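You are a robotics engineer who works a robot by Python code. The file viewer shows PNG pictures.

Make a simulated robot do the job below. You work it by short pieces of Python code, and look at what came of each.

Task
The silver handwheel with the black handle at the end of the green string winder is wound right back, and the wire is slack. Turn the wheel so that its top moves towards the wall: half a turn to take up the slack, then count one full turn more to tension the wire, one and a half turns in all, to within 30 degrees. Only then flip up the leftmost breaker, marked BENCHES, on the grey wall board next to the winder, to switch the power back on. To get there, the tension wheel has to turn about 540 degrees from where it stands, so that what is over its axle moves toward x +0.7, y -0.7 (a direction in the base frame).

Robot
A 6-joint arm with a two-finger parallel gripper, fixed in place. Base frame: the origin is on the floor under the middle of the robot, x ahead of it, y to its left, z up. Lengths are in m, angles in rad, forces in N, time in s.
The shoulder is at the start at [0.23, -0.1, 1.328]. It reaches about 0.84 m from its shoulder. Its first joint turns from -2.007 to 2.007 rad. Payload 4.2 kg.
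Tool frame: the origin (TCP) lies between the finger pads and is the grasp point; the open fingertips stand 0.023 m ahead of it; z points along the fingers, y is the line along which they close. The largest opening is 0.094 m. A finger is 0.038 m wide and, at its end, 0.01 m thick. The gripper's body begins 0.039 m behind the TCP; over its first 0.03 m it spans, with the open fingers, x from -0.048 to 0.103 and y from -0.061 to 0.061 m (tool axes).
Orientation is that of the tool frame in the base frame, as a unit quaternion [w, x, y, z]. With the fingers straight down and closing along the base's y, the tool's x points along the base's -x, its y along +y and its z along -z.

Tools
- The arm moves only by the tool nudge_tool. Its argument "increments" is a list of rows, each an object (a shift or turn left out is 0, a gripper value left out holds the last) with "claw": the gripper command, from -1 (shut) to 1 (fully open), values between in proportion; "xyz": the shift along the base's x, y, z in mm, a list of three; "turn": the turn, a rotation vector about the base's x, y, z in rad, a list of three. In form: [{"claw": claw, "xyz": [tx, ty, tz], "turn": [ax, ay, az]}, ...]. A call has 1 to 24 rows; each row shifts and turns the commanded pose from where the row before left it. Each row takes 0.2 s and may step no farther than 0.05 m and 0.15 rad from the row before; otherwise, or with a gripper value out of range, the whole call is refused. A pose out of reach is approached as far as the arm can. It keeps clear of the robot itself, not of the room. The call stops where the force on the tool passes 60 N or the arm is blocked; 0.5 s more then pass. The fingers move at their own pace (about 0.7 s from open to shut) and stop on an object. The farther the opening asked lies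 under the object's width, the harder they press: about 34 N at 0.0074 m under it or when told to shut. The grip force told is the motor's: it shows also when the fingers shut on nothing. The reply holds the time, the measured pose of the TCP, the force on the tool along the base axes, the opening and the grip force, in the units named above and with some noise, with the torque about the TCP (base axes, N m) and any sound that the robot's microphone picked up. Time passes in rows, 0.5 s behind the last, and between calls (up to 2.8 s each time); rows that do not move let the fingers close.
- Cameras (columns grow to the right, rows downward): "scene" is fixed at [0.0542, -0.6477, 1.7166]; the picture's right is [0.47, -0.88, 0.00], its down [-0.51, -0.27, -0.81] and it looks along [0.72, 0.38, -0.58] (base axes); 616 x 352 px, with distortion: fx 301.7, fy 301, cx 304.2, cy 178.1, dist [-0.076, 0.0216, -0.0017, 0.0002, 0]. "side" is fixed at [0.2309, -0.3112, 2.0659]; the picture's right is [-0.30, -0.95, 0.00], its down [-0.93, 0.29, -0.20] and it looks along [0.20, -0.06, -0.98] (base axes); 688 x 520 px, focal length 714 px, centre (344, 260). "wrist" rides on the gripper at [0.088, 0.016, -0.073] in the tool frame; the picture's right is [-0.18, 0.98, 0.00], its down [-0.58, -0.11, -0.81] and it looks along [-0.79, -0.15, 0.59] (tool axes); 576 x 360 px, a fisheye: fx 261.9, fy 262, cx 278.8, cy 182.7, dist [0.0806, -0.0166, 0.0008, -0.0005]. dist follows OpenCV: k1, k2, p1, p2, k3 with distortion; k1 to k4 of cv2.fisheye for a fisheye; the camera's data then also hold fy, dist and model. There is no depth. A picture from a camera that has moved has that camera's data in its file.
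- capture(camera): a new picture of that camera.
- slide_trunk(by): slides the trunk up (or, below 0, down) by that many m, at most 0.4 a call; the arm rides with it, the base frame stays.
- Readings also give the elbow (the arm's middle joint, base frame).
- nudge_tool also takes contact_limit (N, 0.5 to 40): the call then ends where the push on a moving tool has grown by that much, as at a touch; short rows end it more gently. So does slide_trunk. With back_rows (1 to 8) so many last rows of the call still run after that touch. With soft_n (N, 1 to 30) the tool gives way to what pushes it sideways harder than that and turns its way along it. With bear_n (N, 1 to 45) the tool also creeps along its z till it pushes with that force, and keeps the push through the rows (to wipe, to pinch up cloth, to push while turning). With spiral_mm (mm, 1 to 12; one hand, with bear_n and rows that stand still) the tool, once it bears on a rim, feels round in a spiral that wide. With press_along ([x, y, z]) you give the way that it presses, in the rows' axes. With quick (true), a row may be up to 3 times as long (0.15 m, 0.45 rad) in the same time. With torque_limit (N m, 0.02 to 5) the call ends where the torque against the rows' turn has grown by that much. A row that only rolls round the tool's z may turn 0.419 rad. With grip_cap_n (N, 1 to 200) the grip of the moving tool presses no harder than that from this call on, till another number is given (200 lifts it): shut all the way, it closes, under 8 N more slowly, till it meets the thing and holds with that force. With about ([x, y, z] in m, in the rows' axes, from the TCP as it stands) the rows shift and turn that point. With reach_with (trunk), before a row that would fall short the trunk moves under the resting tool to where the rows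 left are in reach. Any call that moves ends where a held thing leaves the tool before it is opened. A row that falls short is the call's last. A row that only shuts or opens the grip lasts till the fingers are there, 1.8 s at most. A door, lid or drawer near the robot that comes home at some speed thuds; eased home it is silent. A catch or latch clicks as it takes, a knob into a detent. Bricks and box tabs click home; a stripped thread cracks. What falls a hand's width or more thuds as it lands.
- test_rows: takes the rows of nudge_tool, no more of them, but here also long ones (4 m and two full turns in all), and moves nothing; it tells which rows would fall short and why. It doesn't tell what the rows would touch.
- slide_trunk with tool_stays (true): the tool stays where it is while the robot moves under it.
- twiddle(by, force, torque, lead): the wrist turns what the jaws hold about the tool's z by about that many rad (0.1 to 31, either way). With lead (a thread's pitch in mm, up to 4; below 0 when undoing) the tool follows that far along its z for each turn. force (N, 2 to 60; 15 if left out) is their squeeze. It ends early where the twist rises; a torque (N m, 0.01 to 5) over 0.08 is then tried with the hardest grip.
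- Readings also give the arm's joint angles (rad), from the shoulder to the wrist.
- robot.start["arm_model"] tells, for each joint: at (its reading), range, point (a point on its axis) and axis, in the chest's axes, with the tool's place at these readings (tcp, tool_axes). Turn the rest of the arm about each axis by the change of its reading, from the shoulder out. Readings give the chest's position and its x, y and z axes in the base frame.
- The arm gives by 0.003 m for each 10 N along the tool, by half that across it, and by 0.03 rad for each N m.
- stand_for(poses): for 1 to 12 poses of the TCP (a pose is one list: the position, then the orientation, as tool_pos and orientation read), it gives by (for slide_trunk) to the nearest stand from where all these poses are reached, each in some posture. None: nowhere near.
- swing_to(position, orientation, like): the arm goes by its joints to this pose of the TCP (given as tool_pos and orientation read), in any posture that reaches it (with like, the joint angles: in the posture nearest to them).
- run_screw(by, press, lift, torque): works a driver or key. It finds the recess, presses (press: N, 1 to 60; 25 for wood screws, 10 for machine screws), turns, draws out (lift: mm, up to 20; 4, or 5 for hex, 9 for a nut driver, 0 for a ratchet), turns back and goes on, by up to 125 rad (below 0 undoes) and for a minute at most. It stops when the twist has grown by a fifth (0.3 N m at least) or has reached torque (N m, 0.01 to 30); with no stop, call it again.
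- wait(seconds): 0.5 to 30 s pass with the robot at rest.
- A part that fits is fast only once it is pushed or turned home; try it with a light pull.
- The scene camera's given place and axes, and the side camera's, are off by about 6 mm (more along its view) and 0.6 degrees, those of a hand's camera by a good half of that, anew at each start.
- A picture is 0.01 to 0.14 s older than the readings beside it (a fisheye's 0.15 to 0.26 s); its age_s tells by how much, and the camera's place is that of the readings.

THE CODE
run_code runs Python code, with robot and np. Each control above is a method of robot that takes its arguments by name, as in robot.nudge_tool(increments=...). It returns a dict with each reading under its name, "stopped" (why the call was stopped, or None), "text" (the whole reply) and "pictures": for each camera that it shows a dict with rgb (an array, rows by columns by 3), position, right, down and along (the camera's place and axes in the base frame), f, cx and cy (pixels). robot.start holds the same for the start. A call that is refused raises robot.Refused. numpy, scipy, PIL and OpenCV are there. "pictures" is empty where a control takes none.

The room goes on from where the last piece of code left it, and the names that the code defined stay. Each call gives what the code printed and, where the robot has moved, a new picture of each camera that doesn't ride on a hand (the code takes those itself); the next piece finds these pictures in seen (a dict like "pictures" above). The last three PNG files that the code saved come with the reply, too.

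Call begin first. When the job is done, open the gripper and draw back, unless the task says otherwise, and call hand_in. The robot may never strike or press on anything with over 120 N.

Request:
begin()

```text
The code runs in /workdir/runs/start0.
clock: 0.0
tool_pos: [0.3324, -0.377, 1.5382]
orientation: [0.0, 0.0, 1.0, 0.0]
force: [-0.5, -0.5, 0.2]
moment: [-0.01, 0.02, 0.03]
finger_gap: 0.0944
finger_force: 0.0
joint angles: [1.452, -0.045, 0.0, 1.616, -1.126, 1.571, -0.326]
elbow: [0.2323, -0.1225, 1.6799]
trunk travel left (down, up): [-0.923, 0.067]
chest position: [0.2302, -0.0005, 1.3272]
chest axes: [[1.0, -0.0002, 0.0], [0.0002, 1.0, 0.0001], [0.0, -0.0001, 1.0]]
at 0 s; pictures: scene, side
```

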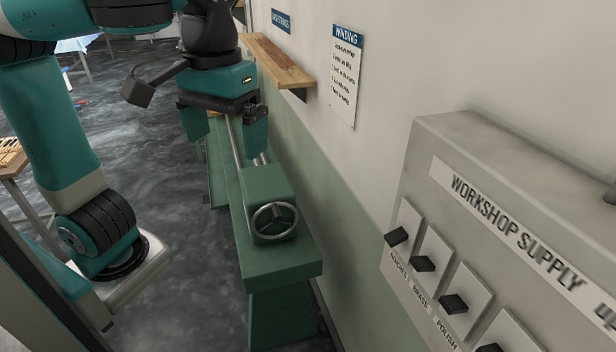

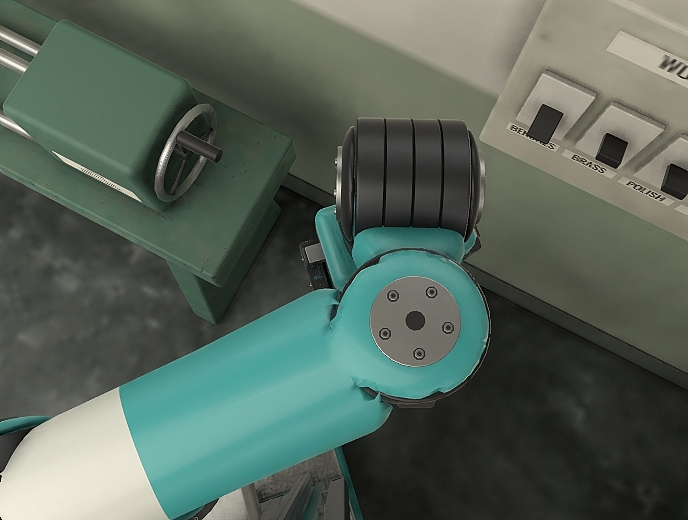

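```python
import numpy as np, cv2, json
from PIL import Image
s=robot.start
for k,v in s.items():
    if k!='pictures': print(k, v)
for c,p in s['pictures'].items():
    print(c,{k:v for k,v in p.items() if k!='rgb'})
w=robot.capture(camera='wrist')
print(w.keys())
for c,p in w['pictures'].items():
    print(c,{k:v for k,v in p.items() if k!='rgb'})
    Image.fromarray(p['rgb']).resize((1152,720),Image.LANCZOS).save('w.png')
Image.fromarray(s['pictures']['scene']['rgb']).resize((1848,1056),Image.LANCZOS).save('sc.png')
Image.fromarray(s['pictures']['side']['rgb']).resize((1376,1040),Image.LANCZOS).save('si.png')
```

```text
stopped None
text clock: 0.0
tool_pos: [0.3324, -0.377, 1.5382]
orientation: [0.0, 0.0, 1.0, 0.0]
force: [-0.5, -0.5, 0.2]
moment: [-0.01, 0.02, 0.03]
finger_gap: 0.0944
finger_force: 0.0
joint angles: [1.452, -0.045, 0.0, 1.616, -1.126, 1.571, -0.326]
elbow: [0.2323, -0.1225, 1.6799]
trunk travel left (down, up): [-0.923, 0.067]
chest position: [0.2302, -0.0005, 1.3272]
chest axes: [[1.0, -0.0002, 0.0], [0.0002, 1.0, 0.0001], [0.0, -0.0001, 1.0]]
clock 0.0
tool_pos [0.3324, -0.377, 1.5382]
orientation [0.0, 0.0, 1.0, 0.0]
force [-0.5, -0.5, 0.2]
moment [-0.01, 0.02, 0.03]
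finger_gap 0.0944
finger_force 0.0
joint angles [1.452, -0.045, 0.0, 1.616, -1.126, 1.571, -0.326]
elbow [0.2323, -0.1225, 1.6799]
trunk travel left (down, up) [-0.923, 0.067]
chest position [0.2302, -0.0005, 1.3272]
chest axes [[1.0, -0.0002, 0.0], [0.0002, 1.0, 0.0001], [0.0, -0.0001, 1.0]]
arm_model {'at': [1.45142, -0.04555, 0.0, 1.61652, -1.12504, 1.5708, -0.3262], 'range': [[-1.95477, 1.95477], [-0.31416, 2.70526], [0.0, 0.0], [0.03491, 2.56563], [-1.46608, 1.46608], [-2.00713, 2.00713], [-3.00197, 3.00197]], 'point': [[0.0, -0.0999, -0.0999], [0.0, -0.0999, 0.0001], [-0.0006, -0.0951, 0.1049], [0.0024, -0.1202, 0.3512], [0.0303, -0.3527, 0.3877], [0.1023, -0.3771, 0.3877], [0.1023, -0.3771, 0.3177]], 'axis': [[0.0, -0.0001, -1.0], [0.9929, 0.119, 0.0], [0.0, 0.0, 0.0], [0.9929, 0.119, 0.0], [0.0, -0.0001, -1.0], [0.3207, 0.9472, 0.0], [0.0001, -0.0001, -1.0]], 'slides': [False, False, False, False, False, False, False], 'tcp': [0.1023, -0.3771, 0.2107], 'tool_axes': [[-1.0, 0.0002, -0.0001], [0.0002, 1.0, -0.0001], [0.0001, -0.0001, -1.0]]}
scene {'position': array([ 0.0542, -0.6477,  1.7166]), 'right': array([ 0.4704, -0.8825,  0.    ]), 'down': array([-0.5118, -0.2728, -0.8147]), 'along': array([ 0.7189,  0.3832, -0.5799]), 'f': 301.7, 'cx': 304.2, 'cy': 178.1, 'fy': 301.0, 'dist': array([-0.076 ,  0.0216, -0.0017,  0.0002,  0.    ]), 'model': 'radial', 'age_s': 0.137}
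wrist {'position': array([ 0.2463, -0.3608,  1.612 ]), 'right': array([0.1847, 0.9828, 0.    ]), 'down': array([ 0.5809, -0.1092,  0.8066]), 'along': array([ 0.7927, -0.149 , -0.5911]), 'f': 261.9, 'cx': 278.8, 'cy': 182.7, 'fy': 262.0, 'dist': array([ 0.0806, -0.0166,  0.0008, -0.0005]), 'model': 'fisheye', 'age_s': 0.166}
side {'position': array([ 0.2309, -0.3112,  2.0659]), 'right': array([-0.2991, -0.9542,  0.    ]), 'down': array([-0.934 ,  0.2928, -0.2047]), 'along': array([ 0.1954, -0.0612, -0.9788]), 'f': 714.3, 'cx': 344.0, 'cy': 260.0, 'age_s': 0.116}
dict_keys(['stopped', 'text', 'taken', 'pictures'])
wrist {'position': array([ 0.2463, -0.3608,  1.612 ]), 'right': array([0.1847, 0.9828, 0.    ]), 'down': array([ 0.5809, -0.1092,  0.8066]), 'along': array([ 0.7927, -0.149 , -0.5911]), 'f': 261.9, 'cx': 278.8, 'cy': 182.7, 'fy': 262.0, 'dist': array([ 0.0806, -0.0166,  0.0008, -0.0005]), 'model': 'fisheye', 'age_s': 0.166}
at 0 s; pictures: w.png, sc.png, si.png
```

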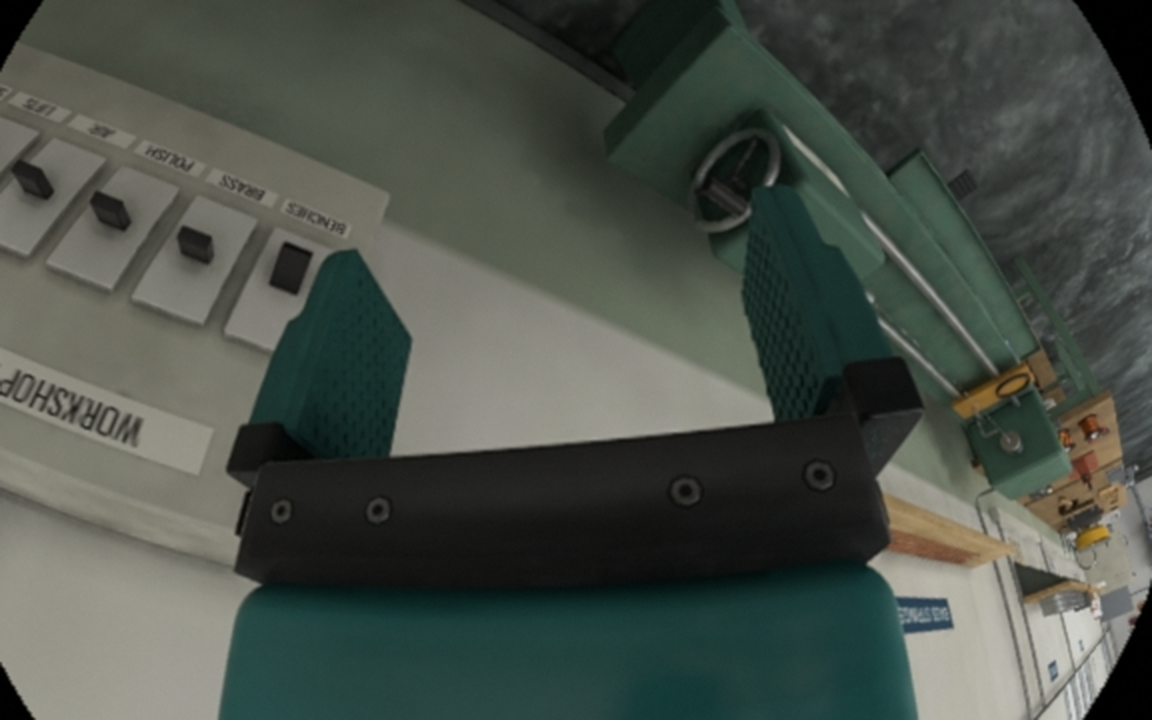

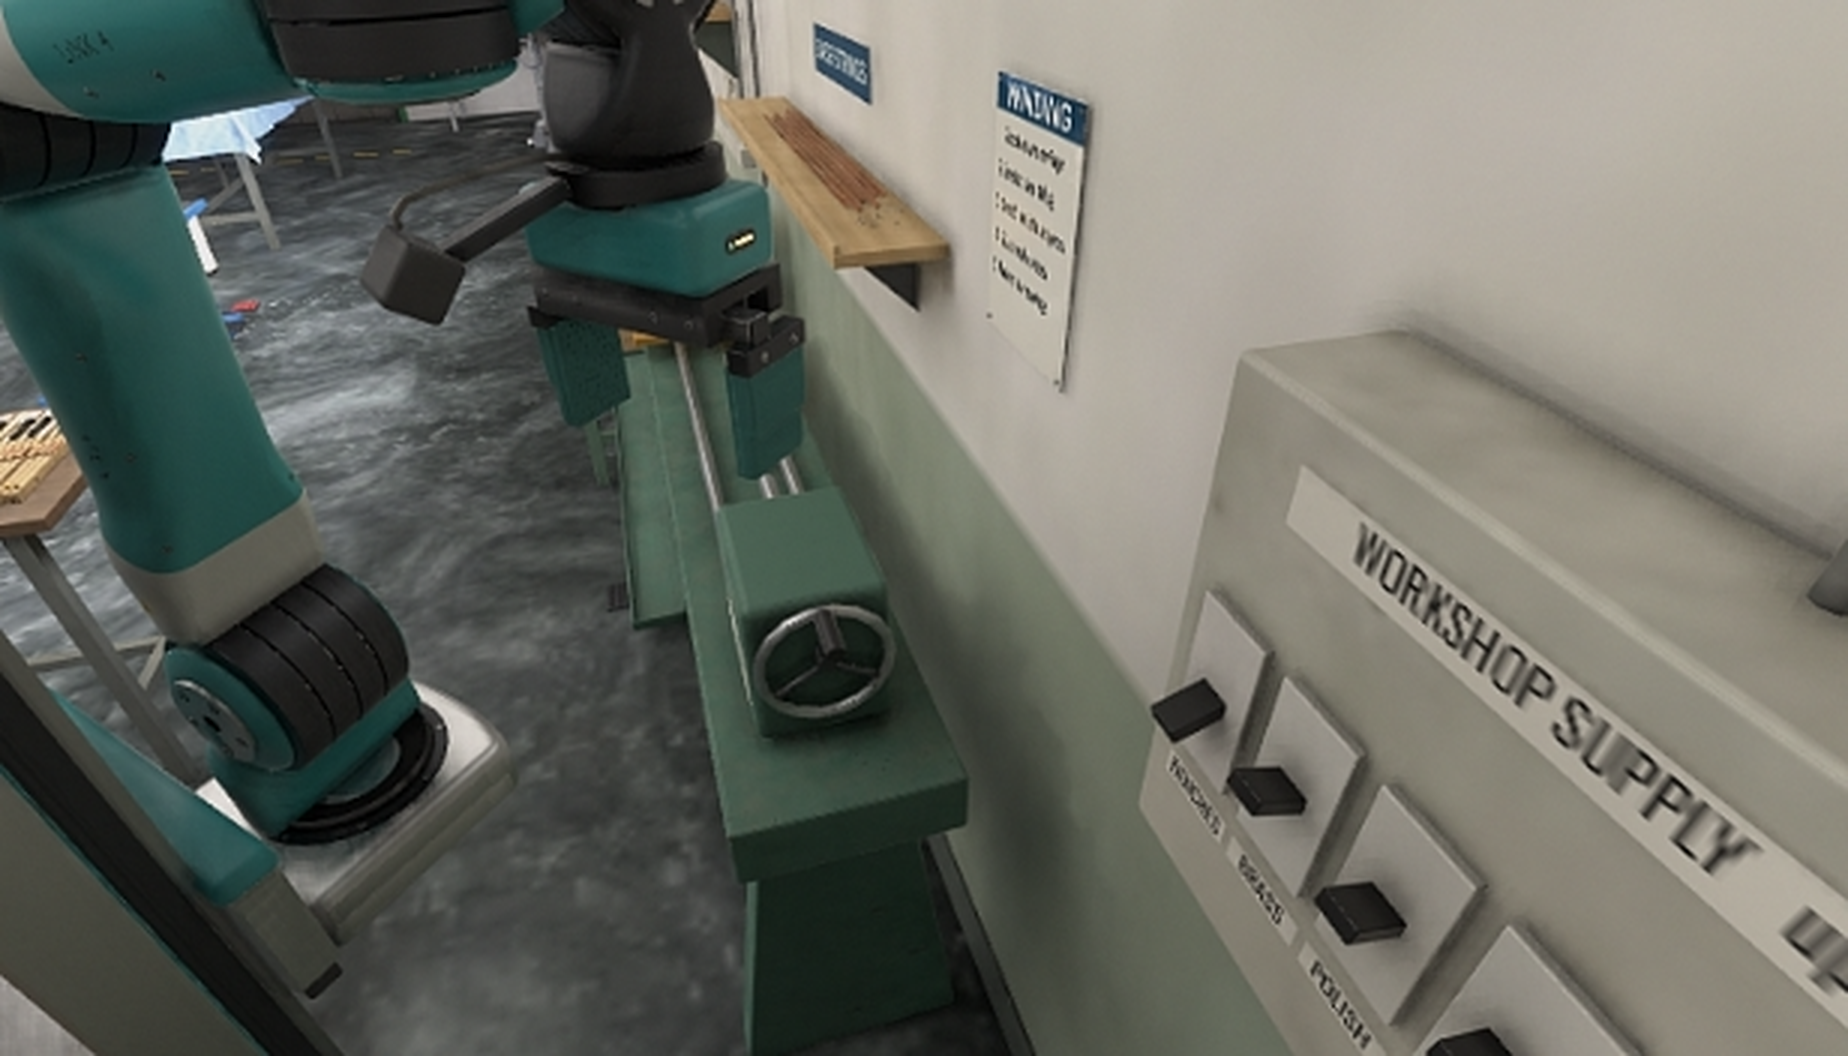

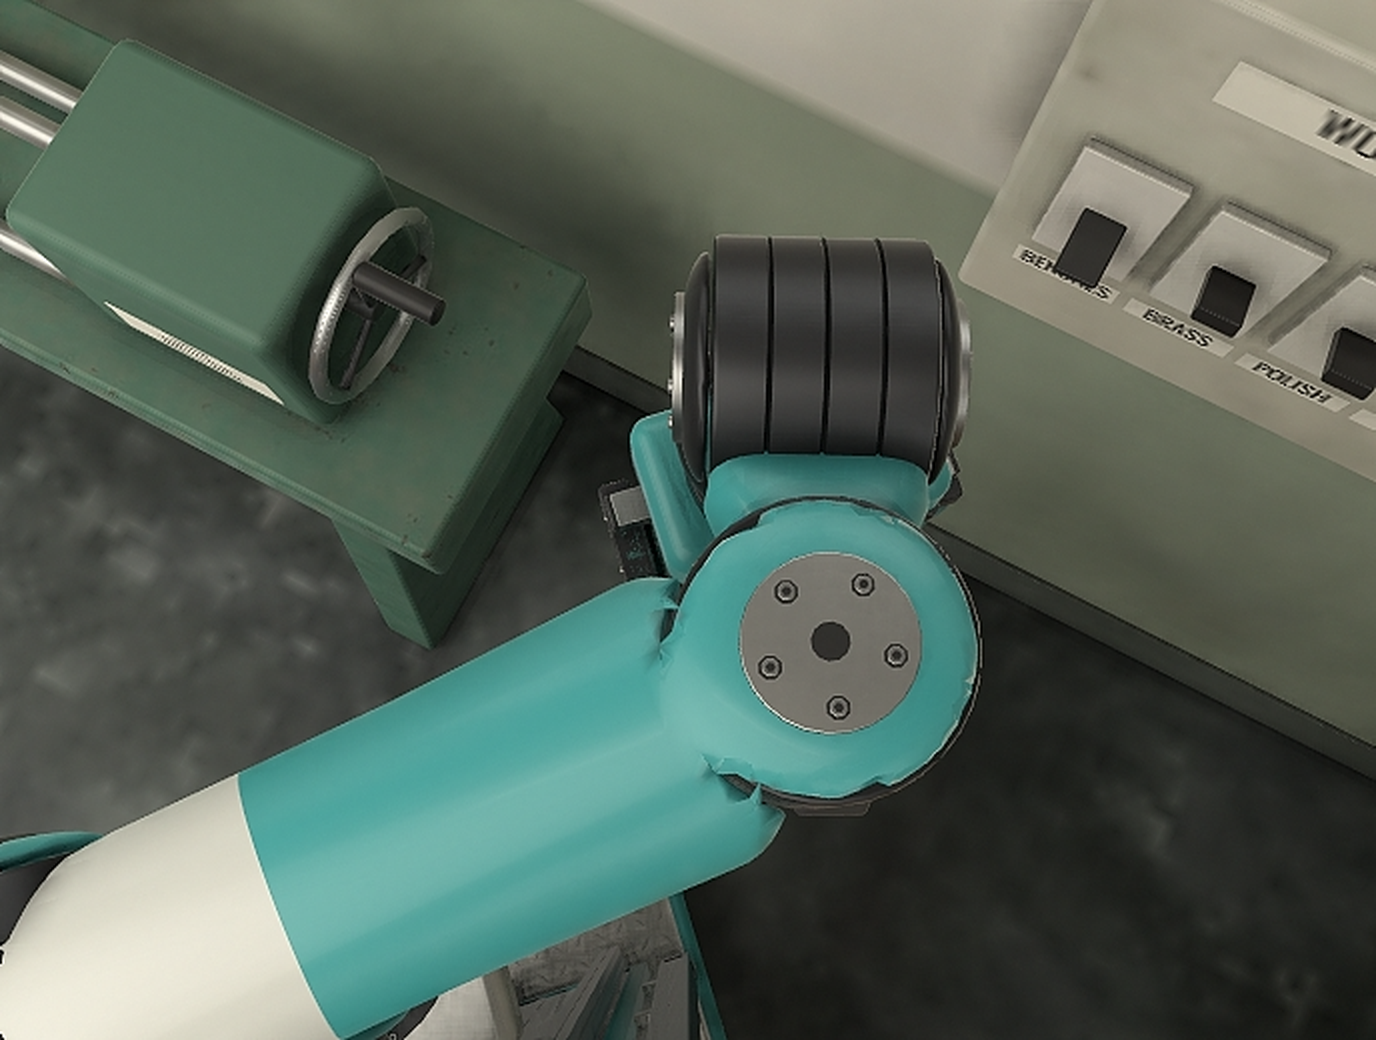

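```python
from scipy.spatial.transform import Rotation as Rot
from scipy.optimize import least_squares
def proj(p,P):
    P=np.atleast_2d(np.array(P,float)); d=P-np.array(p['position'])
    x=d@np.array(p['right']); y=d@np.array(p['down']); z=d@np.array(p['along'])
    m=p.get('model',None); f=p['f']; fy=p.get('fy',f)
    if m=='fisheye':
        r=np.hypot(x,y); th=np.arctan2(r,z); k=p['dist']
        td=th*(1+k[0]*th**2+k[1]*th**4+k[2]*th**6+k[3]*th**8)
        u=x/np.maximum(r,1e-12)*td; v=y/np.maximum(r,1e-12)*td
    elif m=='radial':
        a=x/z;b=y/z;r2=a*a+b*b;k1,k2,p1,p2,k3=p['dist']
        g=1+k1*r2+k2*r2**2+k3*r2**3
        u=a*g+2*p1*a*b+p2*(r2+2*a*a); v=b*g+p1*(r2+2*b*b)+2*p2*a*b
    else:
        u=x/z;v=y/z
    return np.stack([u*f+p['cx'],v*fy+p['cy']],1)
def ray(p,uv):
    m=p.get('model',None); f=p['f']; fy=p.get('fy',f)
    u=(uv[0]-p['cx'])/f; v=(uv[1]-p['cy'])/fy
    if m=='fisheye':
        td=np.hypot(u,v); k=p['dist']; th=td
        for i in range(30): th=td/(1+k[0]*th**2+k[1]*th**4+k[2]*th**6+k[3]*th**8)
        d=np.array([u/td*np.sin(th),v/td*np.sin(th),np.cos(th)])
    elif m=='radial':
        a,b=u,v;k1,k2,p1,p2,k3=p['dist']
        for i in range(40):
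            r2=a*a+b*b;g=1+k1*r2+k2*r2**2+k3*r2**3
            a,b=(u-2*p1*a*b-p2*(r2+2*a*a))/g,(v-p1*(r2+2*b*b)-2*p2*a*b)/g
        d=np.array([a,b,1])
    else: d=np.array([u,v,1])
    D=d[0]*np.array(p['right'])+d[1]*np.array(p['down'])+d[2]*np.array(p['along'])
    return np.array(p['position']),D/np.linalg.norm(D)
def tri(obs):
    A=np.zeros((3,3));b=np.zeros(3);R=[]
    for p,uv in obs:
        o,d=ray(p,uv);M=np.eye(3)-np.outer(d,d);A+=M;b+=M@o;R.append((o,M))
    X=np.linalg.solve(A,b)
    return X,[round(float(np.linalg.norm(M@(X-o))),4) for o,M in R]
def crop(p,box,sc,name,pts=None,grid=10,gam=1.0):
    x0,y0,x1,y1=box
    a=p['rgb'][y0:y1,x0:x1]
    if gam!=1.0: a=(255*(a/255.)**gam).astype(np.uint8)
    im=cv2.resize(a,None,fx=sc,fy=sc,interpolation=cv2.INTER_CUBIC)
    if grid:
        for x in range((x0//grid+1)*grid,x1,grid):
            X=int((x-x0+.5)*sc); cv2.line(im,(X,0),(X,8),(255,255,0),1); cv2.putText(im,str(x),(X-12,20),0,.35,(255,255,0),1)
        for y in range((y0//grid+1)*grid,y1,grid):
            Y=int((y-y0+.5)*sc); cv2.line(im,(0,Y),(8,Y),(255,255,0),1); cv2.putText(im,str(y),(10,Y+4),0,.35,(255,255,0),1)
    if pts is not None:
        for u,v in pts: cv2.circle(im,(int((u-x0+.5)*sc),int((v-y0+.5)*sc)),2,(255,0,0),-1)
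    Image.fromarray(im).save(name)
S0=s['pictures']['scene'];D0=s['pictures']['side'];W0=w['pictures']['wrist']
crop(S0,(230,160,330,260),10,'a.png',gam=.7)
crop(D0,(130,80,250,220),8,'b.png',gam=.7)
crop(W0,(320,40,420,140),10,'c.png',gam=.7)
```

```text
at 0 s; pictures: a.png, b.png, c.png
```

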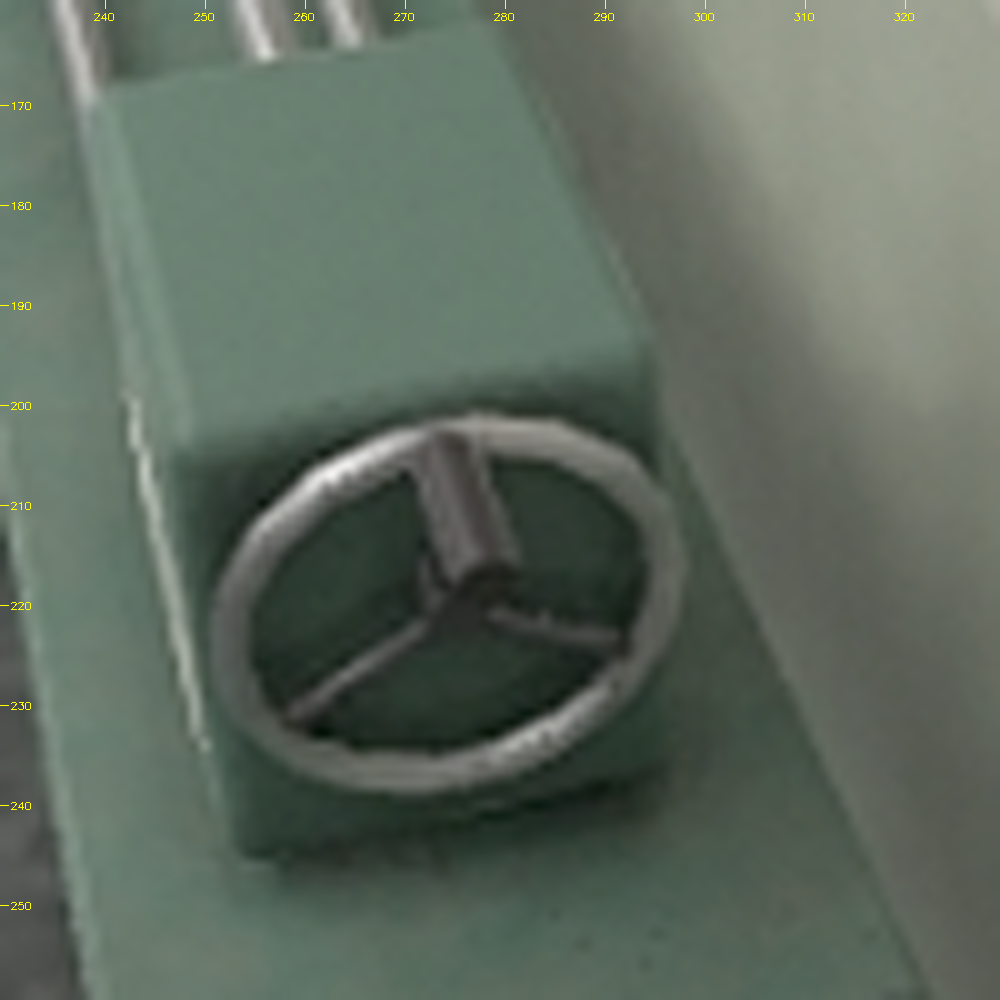

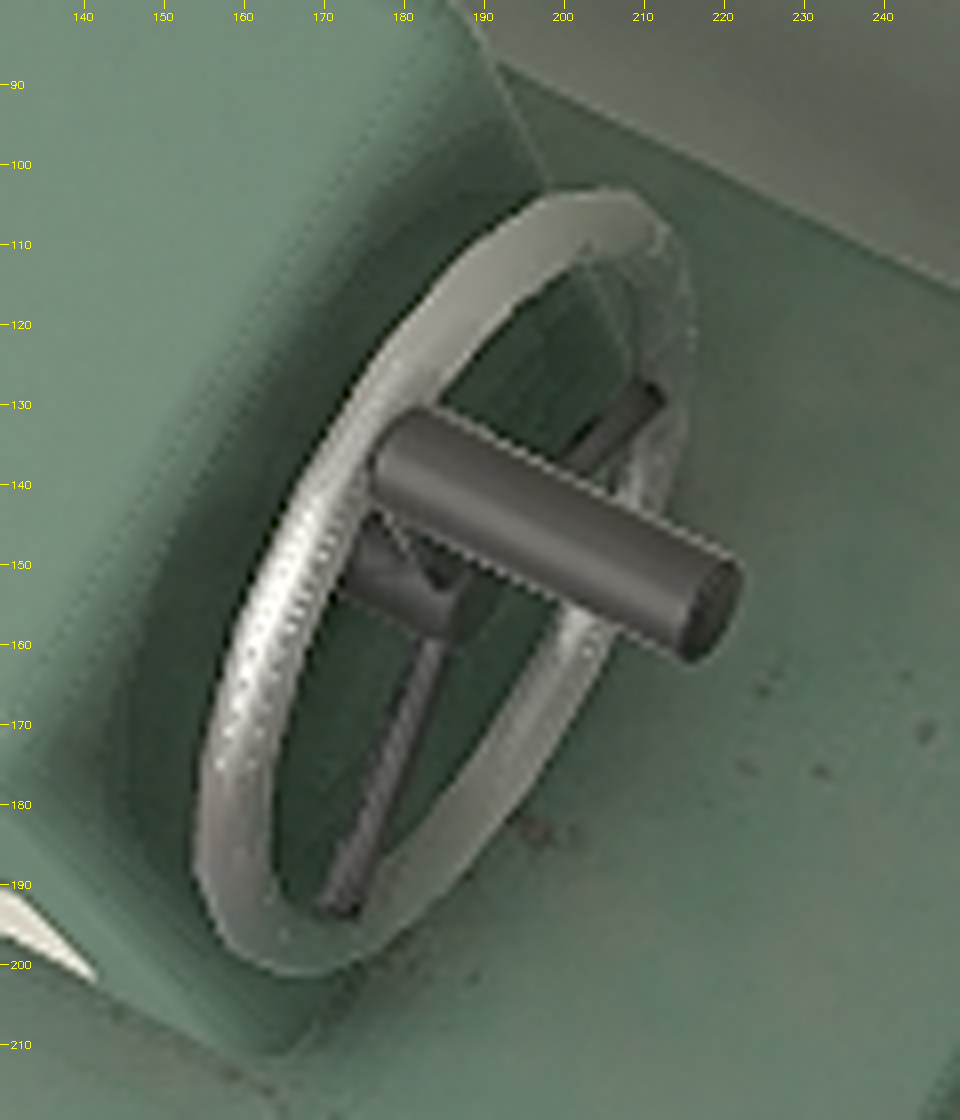

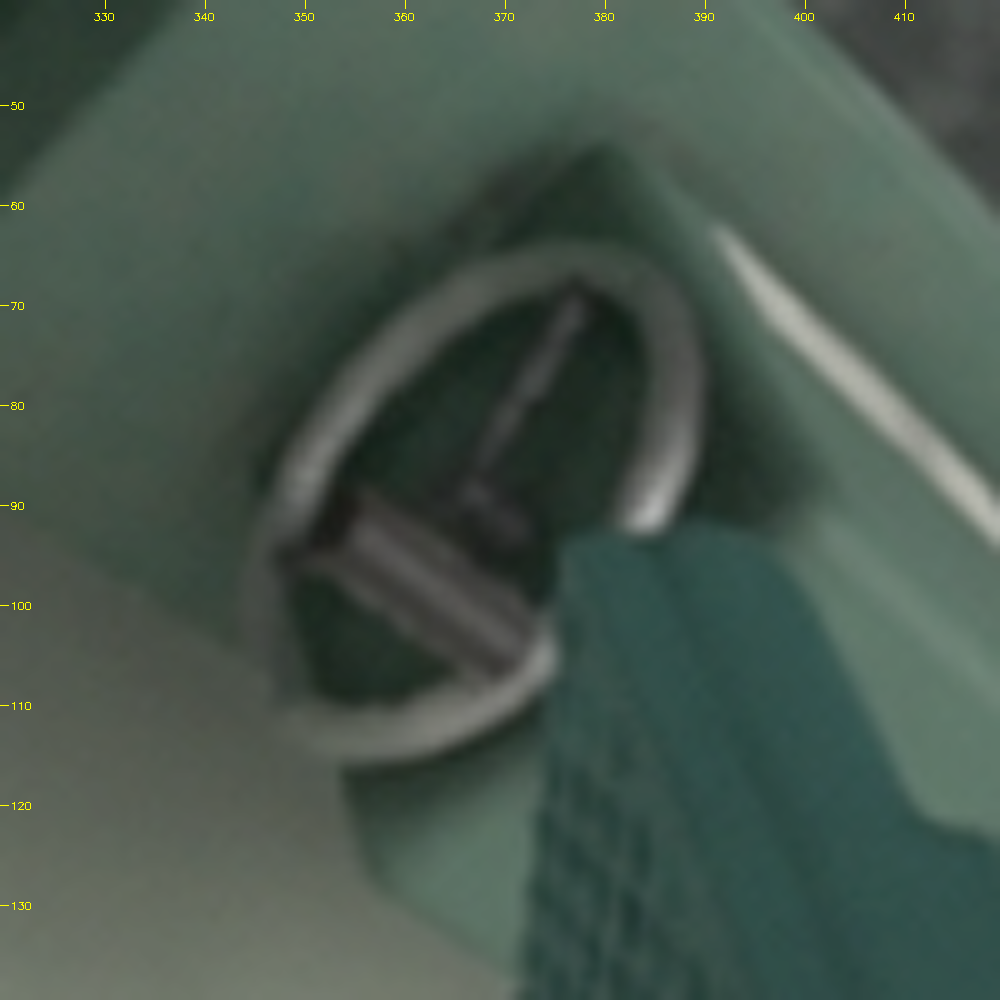

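```python
F={'htip':[(278.3,218.3),(218.3,155.7),(353,91)],
'hbase':[(274,205.5),(180,137),(369.5,104)],
'sp1':[(258.5,231),(172,192),(377,69.5)],
'sp2':[(291.5,223.5),(210.5,129),(348.5,95)],
'bedc_wall':[(966/3-.33,777/3-.33),(586/2,279/2),(604/2,134/2)],
'bedc_near':[(728/3-.33,836/3-.33),(428/2,558/2),(728/2,20/2)],
'boardcorner':[(1141/3,806/3),(960/2,277/2),(390/2,192/2)],
'lever':[(1166/3,724/3),(1080/2,276/2),(289/2,280/2)]}
X={}
for k,v in F.items():
    X[k],e=tri(list(zip([S0,D0,W0],v))); print(k,X[k].round(4),e, tri(list(zip([S0,D0],v[:2])))[0].round(4))
# rim fit
def c2p(box,sc,pts): return [(box[0]+x/sc-.5,box[1]+y/sc-.5) for x,y in pts]
rs=c2p((230,160),10,[(232,640),(245,570),(290,510),(350,465),(520,435),(600,465),(650,510),(668,570),(650,640),(600,700),(520,748),(420,772),(330,762),(260,715)])
rd=c2p((130,80),8,[(235,860),(235,760),(260,640),(310,520),(390,385),(480,280),(580,215),(660,300),(650,460),(570,660),(480,810),(400,905),(300,950)])
rw=c2p((320,40),10,[(295,490),(350,395),(430,315),(530,265),(630,280),(675,370),(660,480),(530,670),(450,720),(360,740),(280,680),(265,590)])
def circ(q,n=720):
    c=q[:3];a=q[3];r=q[4];t=np.linspace(0,2*np.pi,n)
    u=np.array([np.sin(a),-np.cos(a),0])
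    return c+r*(np.outer(np.sin(t),u)+np.outer(np.cos(t),[0,0,1]))
def res(q):
    o=[]
    for p,pts in ((S0,rs),(D0,rd),(W0,rw)):
        C=proj(p,circ(q,3000))
        for x in pts: o.append(np.min(np.linalg.norm(C-x,axis=1))/p['f']*300)
    return o
r=least_squares(res,np.r_[(X['sp1']+X['sp2']+X['hbase'])/3,np.pi/4,.075],diff_step=1e-3)
print(r.x,np.degrees(r.x[3]),np.sqrt(np.mean(np.square(r.fun))))
```

```text
htip [ 0.6393 -0.244   1.0578] [0.0017, 0.0007, 0.0022] [ 0.6396 -0.2428  1.0559]
hbase [ 0.6855 -0.1981  1.0581] [0.0017, 0.0018, 0.0033] [ 0.686  -0.1961  1.0554]
sp1 [ 0.648  -0.1495  0.9479] [0.0021, 0.0029, 0.0047] [ 0.6477 -0.147   0.9447]
sp2 [ 0.7301 -0.2363  0.9523] [0.0008, 0.0007, 0.001] [ 0.7304 -0.2358  0.9524]
bedc_wall [ 0.7037 -0.3665  0.8418] [0.0129, 0.0116, 0.0243] [ 0.7145 -0.3666  0.8478]
bedc_near [ 0.5107 -0.1636  0.8438] [0.0012, 0.0017, 0.0018] [ 0.5114 -0.1624  0.8432]
boardcorner [ 0.5218 -0.5956  1.15  ] [0.0011, 0.0024, 0.0028] [ 0.52   -0.596   1.1505]
lever [ 0.4479 -0.6055  1.3339] [0.0117, 0.0067, 0.0167] [ 0.4474 -0.6073  1.3178]
[ 0.69133299 -0.19212414  0.98139085  0.79308467  0.07953892] 45.44040418336973 0.5246054441113797
at 0 s; pictures: none, as the robot has not moved
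```

```python
AM=s['arm_model']; at=np.array(AM['at']); RG=np.array(AM['range'])
PT=np.array(AM['point']); AX=np.array(AM['axis']); TA=np.array(AM['tool_axes']).T
J=[0,1,3,4,5,6]
def fk(q,chz=1.3272):
    R=np.eye(3);t=np.zeros(3);pts=[]
    for i in J:
        pts.append(R@PT[i]+t)
        Ri=Rot.from_rotvec(AX[i]/np.linalg.norm(AX[i])*(q[i]-at[i])).as_matrix()
        t=t+R@(PT[i]-Ri@PT[i]);R=R@Ri
    c=np.array([0.2302,-0.0005,chz])
    return R@np.array(AM['tcp'])+t+c,R@TA,np.array(pts)+c
def ik(P,R,chz,q0):
    def f(x):
        q=np.zeros(7);q[J]=x
        p,r,_=fk(q,chz)
        return np.r_[p-P,0.2*Rot.from_matrix(r@R.T).as_rotvec()]
    r=least_squares(f,np.clip(np.array(q0)[J],RG[J,0]+1e-3,RG[J,1]-1e-3),bounds=(RG[J,0],RG[J,1]))
    q=np.zeros(7);q[J]=r.x
    return q,np.linalg.norm(r.fun)
A=np.array([1,1,0])/np.sqrt(2);U=np.array([1,-1,0])/np.sqrt(2);Z=np.array([0,0,1.])
C=np.array([0.6913,-0.1921,0.9814])
def auz(P): P=np.array(P); return np.stack([P@A,P@U,P@Z],-1)
def W(a,u,z): return a*A+u*U+z*Z
def quat(R): x=Rot.from_matrix(R).as_quat(); return [float(x[3]),float(x[0]),float(x[1]),float(x[2])]
def Rq(q): return Rot.from_quat([q[1],q[2],q[3],q[0]]).as_matrix()
def toolR(pitch,yaw=0,roll=0):
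    # z along A pitched down, yawed to the wall; x up
    R0=np.stack([Z,np.cross(A,Z),A],1)
    return Rot.from_rotvec(-Z*np.radians(yaw)).as_matrix()@Rot.from_rotvec(-U*np.radians(pitch)).as_matrix()@R0@Rot.from_rotvec([0,0,np.radians(roll)]).as_matrix()
print(toolR(20).round(2), {k:auz(v).round(3) for k,v in X.items()}, auz(C))
for pitch,yaw in [(0,0),(10,0),(15,0),(20,0),(30,0),(20,10),(0,25)]:
  for chz in [1.15,1.25,1.33]:
    out=[]
    q=np.array([.9,1.2,0,1.8,-1.3,0,0])
    for th in range(0,360,90):
        t=np.radians(th);P=C-0.055*A+0.076*(np.sin(t)*U+np.cos(t)*Z)
        best=min([ik(P,toolR(pitch,yaw),chz,[.9,1.2,0,1.8,-1.3,0,r0]) for r0 in (-1.5,1.5)],key=lambda x:x[1])
        out.append((round(best[1],3),best[0][J].round(2).tolist()))
    print(pitch,yaw,chz,out)
```

```text
[[ 0.24  0.71  0.66]
 [ 0.24 -0.71  0.66]
 [ 0.94 -0.   -0.34]] {'htip': array([0.28 , 0.625, 1.058]), 'hbase': array([0.345, 0.625, 1.058]), 'sp1': array([0.353, 0.564, 0.948]), 'sp2': array([0.349, 0.683, 0.952]), 'bedc_wall': array([0.238, 0.757, 0.842]), 'bedc_near': array([0.245, 0.477, 0.844]), 'boardcorner': array([-0.052,  0.79 ,  1.15 ]), 'lever': array([-0.111,  0.745,  1.334])} [0.35298771 0.62465813 0.9814    ]
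0 0 1.15 [(np.float64(0.024), [0.9, 0.99, 2.03, -1.47, 0.11, 1.69]), (np.float64(0.027), [0.88, 1.26, 1.57, -1.47, 0.08, 1.87]), (np.float64(0.02), [0.9, 1.42, 1.75, -1.47, 0.11, 1.53]), (np.float64(0.012), [0.94, 1.23, 2.21, -1.47, 0.14, 1.27])]
0 0 1.25 [(np.float64(0.021), [0.9, 1.27, 1.87, -1.47, 0.11, 1.56]), (np.float64(0.026), [0.88, 1.54, 1.33, -1.47, 0.08, 1.84]), (np.float64(0.021), [0.9, 1.71, 1.42, -1.47, 0.11, 1.57]), (np.float64(0.011), [0.94, 1.52, 1.95, -1.47, 0.14, 1.23])]
0 0 1.33 [(np.float64(0.02), [0.9, 1.5, 1.67, -1.47, 0.11, 1.53]), (np.float64(0.027), [0.88, 1.79, 1.01, -1.47, 0.08, 1.91]), (np.float64(0.024), [0.9, 1.96, 1.04, -1.47, 0.11, 1.7]), (np.float64(0.013), [0.94, 1.74, 1.68, -1.47, 0.14, 1.28])]
10 0 1.15 [(np.float64(0.0), [0.9, 0.95, 2.01, -1.42, 0.14, 1.73]), (np.float64(0.0), [0.88, 1.24, 1.54, -1.44, 0.15, 1.91]), (np.float64(0.0), [0.9, 1.37, 1.78, -1.39, 0.11, 1.55]), (np.float64(0.0), [0.92, 1.14, 2.25, -1.37, 0.09, 1.3])]
10 0 1.25 [(np.float64(0.0), [0.9, 1.23, 1.89, -1.4, 0.11, 1.58]), (np.float64(0.0), [0.88, 1.51, 1.31, -1.43, 0.14, 1.87]), (np.float64(0.0), [0.9, 1.66, 1.47, -1.4, 0.11, 1.56]), (np.float64(0.0), [0.92, 1.44, 2.02, -1.36, 0.07, 1.23])]
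10 0 1.33 [(np.float64(0.0), [0.9, 1.45, 1.7, -1.39, 0.11, 1.54]), (np.float64(0.0), [0.88, 1.77, 0.98, -1.44, 0.15, 1.94]), (np.float64(0.0), [0.9, 1.92, 1.08, -1.41, 0.13, 1.68]), (np.float64(0.0), [0.92, 1.66, 1.77, -1.36, 0.08, 1.26])]
15 0 1.15 [(np.float64(0.0), [0.88, 0.89, 2.03, -1.33, 0.15, 1.76]), (np.float64(0.0), [0.87, 1.19, 1.59, -1.35, 0.17, 1.91]), (np.float64(0.0), [0.88, 1.31, 1.82, -1.31, 0.1, 1.55]), (np.float64(0.0), [0.91, 1.07, 2.27, -1.29, 0.06, 1.34])]
15 0 1.25 [(np.float64(0.0), [0.88, 1.17, 1.92, -1.31, 0.11, 1.6]), (np.float64(0.0), [0.87, 1.45, 1.38, -1.34, 0.16, 1.85]), (np.float64(0.0), [0.88, 1.6, 1.55, -1.31, 0.1, 1.55]), (np.float64(0.0), [0.91, 1.38, 2.07, -1.29, 0.03, 1.25])]
15 0 1.33 [(np.float64(0.0), [0.88, 1.39, 1.76, -1.31, 0.09, 1.54]), (np.float64(0.0), [0.87, 1.7, 1.1, -1.35, 0.16, 1.89]), (np.float64(0.0), [0.88, 1.85, 1.21, -1.32, 0.12, 1.63]), (np.float64(0.0), [0.91, 1.6, 1.84, -1.29, 0.04, 1.25])]
20 0 1.15 [(np.float64(0.0), [0.87, 0.84, 2.04, -1.25, 0.17, 1.79]), (np.float64(0.0), [0.86, 1.13, 1.62, -1.27, 0.19, 1.92]), (np.float64(0.0), [0.87, 1.25, 1.87, -1.22, 0.08, 1.57]), (np.float64(0.0), [0.89, 1.01, 2.29, -1.21, 0.04, 1.38])]
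20 0 1.25 [(np.float64(0.0), [0.87, 1.11, 1.95, -1.23, 0.1, 1.62]), (np.float64(0.0), [0.85, 1.39, 1.45, -1.25, 0.17, 1.84]), (np.float64(0.0), [0.87, 1.53, 1.61, -1.22, 0.07, 1.54]), (np.float64(0.0), [0.89, 1.32, 2.11, -1.21, -0.01, 1.27])]
20 0 1.33 [(np.float64(0.0), [0.87, 1.33, 1.81, -1.22, 0.08, 1.55]), (np.float64(0.0), [0.86, 1.62, 1.2, -1.26, 0.17, 1.85]), (np.float64(0.0), [0.87, 1.78, 1.31, -1.23, 0.1, 1.6]), (np.float64(0.0), [0.89, 1.55, 1.89, -1.21, -0.01, 1.26])]
30 0 1.15 [(np.float64(0.0), [0.82, 0.73, 2.06, -1.08, 0.21, 1.86]), (np.float64(0.0), [0.82, 1.03, 1.68, -1.1, 0.24, 1.94]), (np.float64(0.0), [0.82, 1.14, 1.93, -1.05, 0.06, 1.62]), (np.float64(0.0), [0.83, 0.88, 2.32, -1.05, 0.0, 1.49])]
30 0 1.25 [(np.float64(0.0), [0.82, 1.0, 2.0, -1.06, 0.1, 1.68]), (np.float64(0.0), [0.82, 1.28, 1.54, -1.08, 0.18, 1.84]), (np.float64(0.0), [0.82, 1.42, 1.72, -1.05, 0.03, 1.56]), (np.float64(0.0), [0.83, 1.2, 2.17, -1.05, -0.08, 1.35])]
30 0 1.33 [(np.float64(0.0), [0.82, 1.22, 1.88, -1.05, 0.05, 1.59]), (np.float64(0.0), [0.82, 1.5, 1.35, -1.07, 0.17, 1.81]), (np.float64(0.0), [0.82, 1.65, 1.46, -1.05, 0.04, 1.58]), (np.float64(0.0), [0.83, 1.44, 1.98, -1.05, -0.1, 1.31])]
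20 10 1.15 [(np.float64(0.0), [0.87, 0.8, 2.17, -1.21, -0.03, 1.77]), (np.float64(0.0), [0.85, 1.08, 1.78, -1.21, -0.0, 1.88]), (np.float64(0.0), [0.87, 1.24, 1.98, -1.23, -0.12, 1.52]), (np.float64(0.0), [0.89, 1.03, 2.4, -1.25, -0.16, 1.32])]
20 10 1.25 [(np.float64(0.0), [0.87, 1.09, 2.07, -1.22, -0.1, 1.58]), (np.float64(0.0), [0.85, 1.35, 1.6, -1.21, -0.04, 1.79]), (np.float64(0.0), [0.87, 1.53, 1.73, -1.23, -0.13, 1.49]), (np.float64(0.0), [0.89, 1.35, 2.21, -1.27, -0.2, 1.2])]
20 10 1.33 [(np.float64(0.0), [0.87, 1.33, 1.92, -1.23, -0.12, 1.5]), (np.float64(0.0), [0.85, 1.58, 1.38, -1.21, -0.04, 1.78]), (np.float64(0.0), [0.87, 1.76, 1.44, -1.23, -0.11, 1.55]), (np.float64(0.0), [0.89, 1.58, 1.98, -1.27, -0.2, 1.2])]
0 25 1.15 [(np.float64(0.026), [0.88, 0.94, 2.28, -1.47, -0.32, 1.53]), (np.float64(0.016), [0.86, 1.22, 1.86, -1.47, -0.35, 1.67]), (np.float64(0.037), [0.89, 1.38, 1.99, -1.47, -0.29, 1.38]), (np.float64(0.047), [0.97, 1.19, 2.44, -1.47, -0.2, 1.12])]
0 25 1.25 [(np.float64(0.035), [0.89, 1.23, 2.12, -1.47, -0.3, 1.41]), (np.float64(0.019), [0.86, 1.5, 1.61, -1.47, -0.35, 1.63]), (np.float64(0.035), [0.89, 1.68, 1.67, -1.47, -0.29, 1.4]), (np.float64(0.048), [0.98, 1.5, 2.18, -1.47, -0.17, 1.06])]
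0 25 1.33 [(np.float64(0.037), [0.89, 1.47, 1.92, -1.47, -0.29, 1.37]), (np.float64(0.015), [0.86, 1.75, 1.3, -1.47, -0.35, 1.69]), (np.float64(0.028), [0.88, 1.94, 1.3, -1.47, -0.31, 1.51]), (np.float64(0.047), [0.98, 1.72, 1.92, -1.47, -0.18, 1.1])]
at 0 s; pictures: none, as the robot has not moved
```

```python
q0=np.array(s['joint angles'])
P1=W(0.19,0.56,1.20);R1=toolR(25)
q1,e=ik(P1,R1,1.3272,[.9,1.2,0,1.8,-1.3,0,1.5]);print(q1.round(2),e)
for t in np.linspace(0,1,9):
    p,r,pts=fk(q0+(q1-q0)*t)
    cam=p+r@np.array([.1,.016,-.073])
    print(round(t,2),'tcp',auz(p).round(2),'cam',auz(cam).round(2),'elb',auz(pts[2]).round(2),'j4',auz(pts[3]).round(2),'j5',auz(pts[4]).round(2))
print(robot.stand_for(poses=[list(map(float,P1))+quat(R1)]))
```

```text
[ 1.18  0.81  0.    2.29 -1.11  0.37  1.43] 7.75075836338019e-12
0.0 tcp [-0.03  0.5   1.54] cam [-0.09  0.42  1.61] elb [0.08 0.25 1.68] j4 [-0.07  0.43  1.71] j5 [-0.03  0.5   1.71]
0.12 tcp [-0.01  0.53  1.49] cam [-0.07  0.44  1.55] elb [0.06 0.28 1.67] j4 [-0.08  0.47  1.67] j5 [-0.05  0.54  1.66]
0.25 tcp [0.01 0.56 1.43] cam [-0.04  0.46  1.5 ] elb [0.04 0.31 1.67] j4 [-0.09  0.5   1.61] j5 [-0.05  0.57  1.6 ]
0.38 tcp [0.04 0.57 1.39] cam [0.   0.48 1.46] elb [0.02 0.34 1.65] j4 [-0.09  0.53  1.56] j5 [-0.05  0.59  1.54]
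0.5 tcp [0.07 0.58 1.34] cam [0.05 0.5  1.43] elb [0.01 0.38 1.64] j4 [-0.09  0.54  1.5 ] j5 [-0.04  0.6   1.48]
0.62 tcp [0.1  0.59 1.3 ] cam [0.09 0.51 1.4 ] elb [-0.    0.41  1.62] j4 [-0.08  0.55  1.45] j5 [-0.03  0.6   1.42]
0.75 tcp [0.13 0.58 1.27] cam [0.12 0.53 1.38] elb [-0.01  0.44  1.6 ] j4 [-0.07  0.55  1.4 ] j5 [-0.01  0.59  1.37]
0.88 tcp [0.16 0.57 1.23] cam [0.15 0.56 1.35] elb [-0.01  0.47  1.57] j4 [-0.05  0.55  1.35] j5 [0.01 0.58 1.32]
1.0 tcp [0.19 0.56 1.2 ] cam [0.17 0.58 1.32] elb [-0.02  0.49  1.54] j4 [-0.03  0.53  1.31] j5 [0.03 0.56 1.27]
{'stopped': None, 'text': 'by: 0.0', 'by': 0.0, 'pictures': {}}
at 0 s; pictures: scene, side
```

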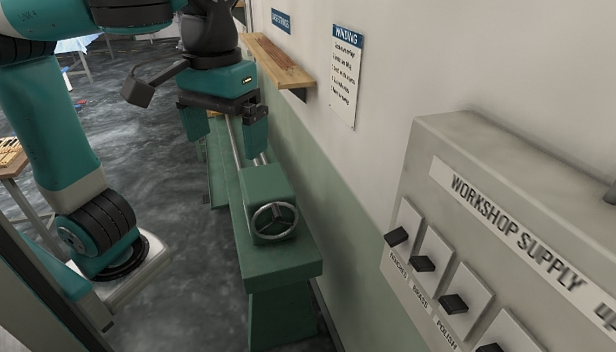

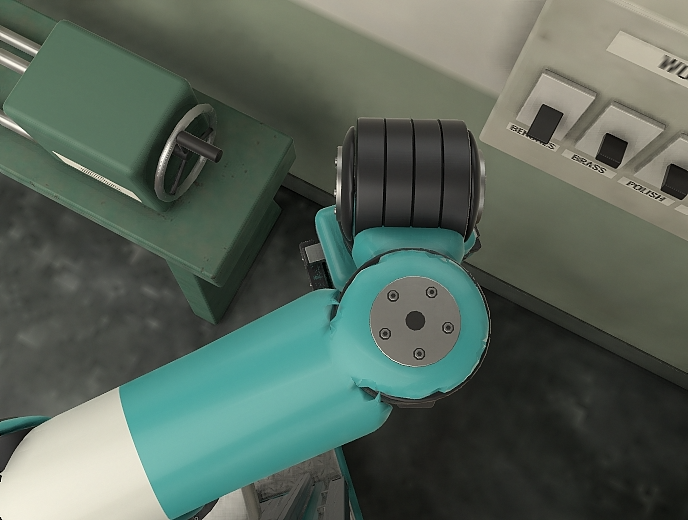

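```python
def show(r):
    global last
    last=r
    print('stopped',r['stopped'],'| auz',auz(r['tool_pos']).round(4),'F(auz)',auz(r['force']).round(1),'M(auz)',auz(r['moment']).round(2),'gap',r['finger_gap'],'gf',r['finger_force'],'q',r['joint angles'],'chz',r['chest position'][2], 't',r['clock'])
    for l in r['text'].split('\n'):
        if l.split(':')[0] not in ('clock','tool_pos','orientation','force','moment','finger_gap','finger_force','joint angles','elbow','trunk travel left (down, up)','chest position','chest axes'): print('   >',l)
def wr(name='w.png',sc=2,gam=.8):
    p=robot.capture(camera='wrist')['pictures']['wrist']
    crop(p,(0,0,576,360),sc,name,grid=50,gam=gam); return p
r=robot.swing_to(position=list(map(float,P1)),orientation=quat(R1),like=list(map(float,q1)));show(r)
W1=wr()
```

```text
stopped None | auz [0.1899 0.5595 1.1987] F(auz) [-0.5  0.6 -0.7] M(auz) [0.01 0.02 0.01] gap 0.0944 gf 0.1 q [1.182, 0.819, 0.0, 2.292, -1.117, 0.368, 1.428] chz 1.3272 t 2.5
at 3 s; pictures: scene, side, w.png
```

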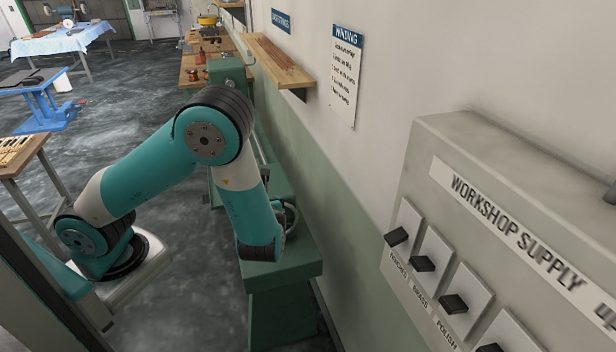

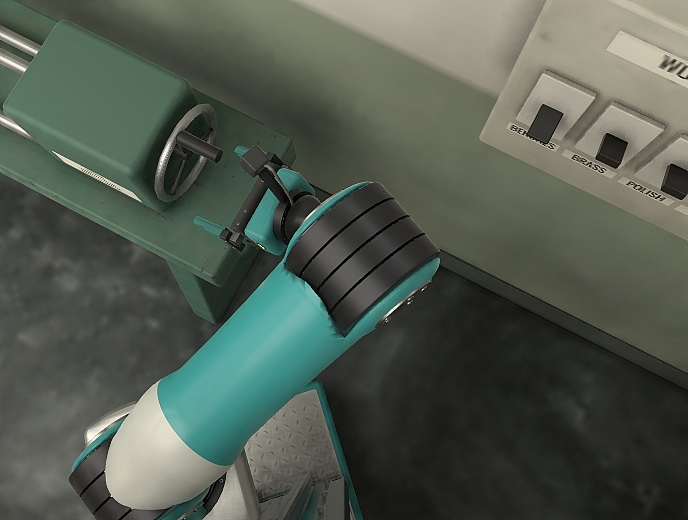

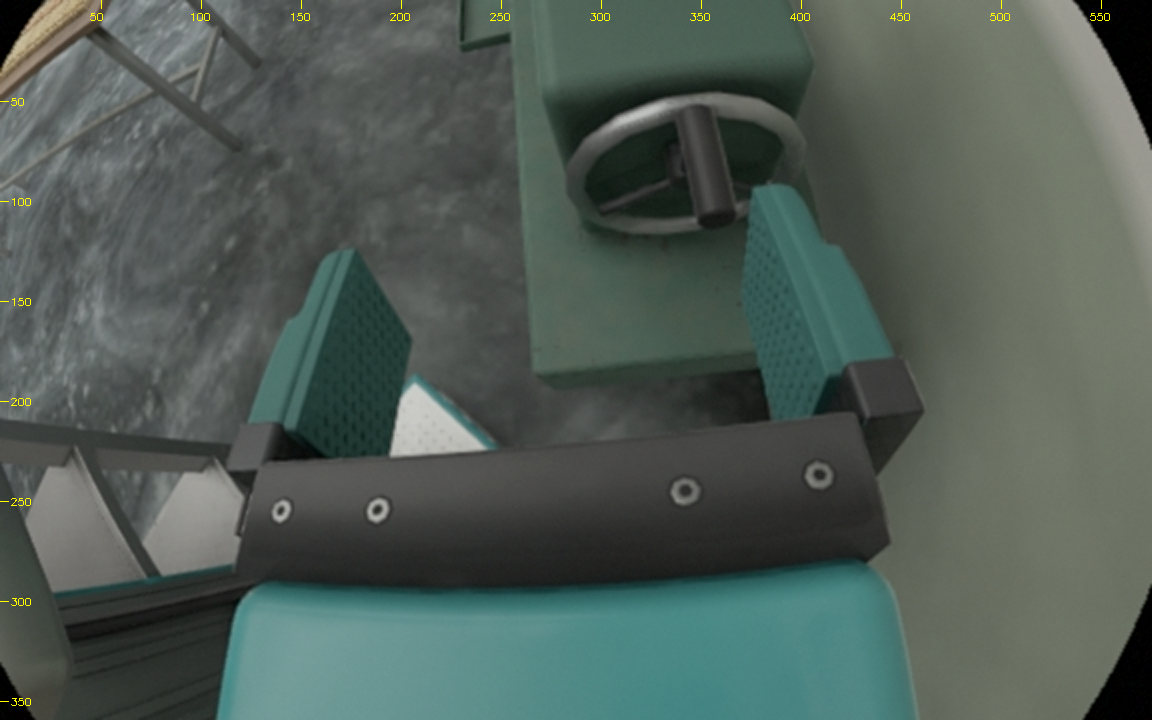

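```python
def rows_to(P0,R0,P,R,step=0.02,rstep=0.1,claw=None):
    d=np.array(P)-np.array(P0); rv=Rot.from_matrix(R@R0.T).as_rotvec()
    n=int(max(1,np.ceil(np.linalg.norm(d)/step),np.ceil(np.linalg.norm(rv)/rstep)))
    row={'xyz':(d/n*1000).tolist(),'turn':(rv/n).tolist()}
    if claw is not None: row['claw']=claw
    return [dict(row) for i in range(n)]
def cur(): return np.array(last['tool_pos']),Rq(last['orientation'])
def go(P,R=None,step=0.02,rstep=0.1,claw=None,**kw):
    P0,R0=cur()
    if R is None: R=R0
    rows=rows_to(P0,R0,P,R,step,rstep,claw)
    for i in range(0,len(rows),24):
        r=robot.nudge_tool(increments=rows[i:i+24],**kw);show(r)
        if r['stopped']: break
    return r
show(robot.slide_trunk(by=-0.10))
W2=wr('w2.png')
r=go(W(0.225,0.625,1.075),toolR(15))
W3=wr('w3.png')
for p in (W1,W2,W3): print(proj(p,[X['htip'],X['hbase'],C]).round(1))
```

```text
stopped None | auz [0.1908 0.56   1.0998] F(auz) [-0.5 -0.1  0.3] M(auz) [-0.01  0.01  0.03] gap 0.0944 gf 0.1 q [1.182, 0.815, 0.0, 2.293, -1.117, 0.37, 1.428] chz 1.2285 t 4.3
stopped None | auz [0.2249 0.6257 1.0754] F(auz) [ 1.1  0.8 -0.1] M(auz) [-0.01  0.02  0.01] gap 0.0944 gf 0.0 q [1.068, 1.051, 0.0, 1.974, -1.325, 0.307, 1.611] chz 1.2285 t 5.6
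   > joints allow a turn about the tool's z of: [1.396, -4.538]
[[356.1 112.7]
 [345.5  61.6]
 [341.1  89.8]]
[[369.8  52. ]
 [350.8  -8.8]
 [344.7  43.3]]
[[280.7 100.1]
 [276.7  32.2]
 [290.6  89.8]]
at 6 s; pictures: scene, side, w2.png, w3.png
```

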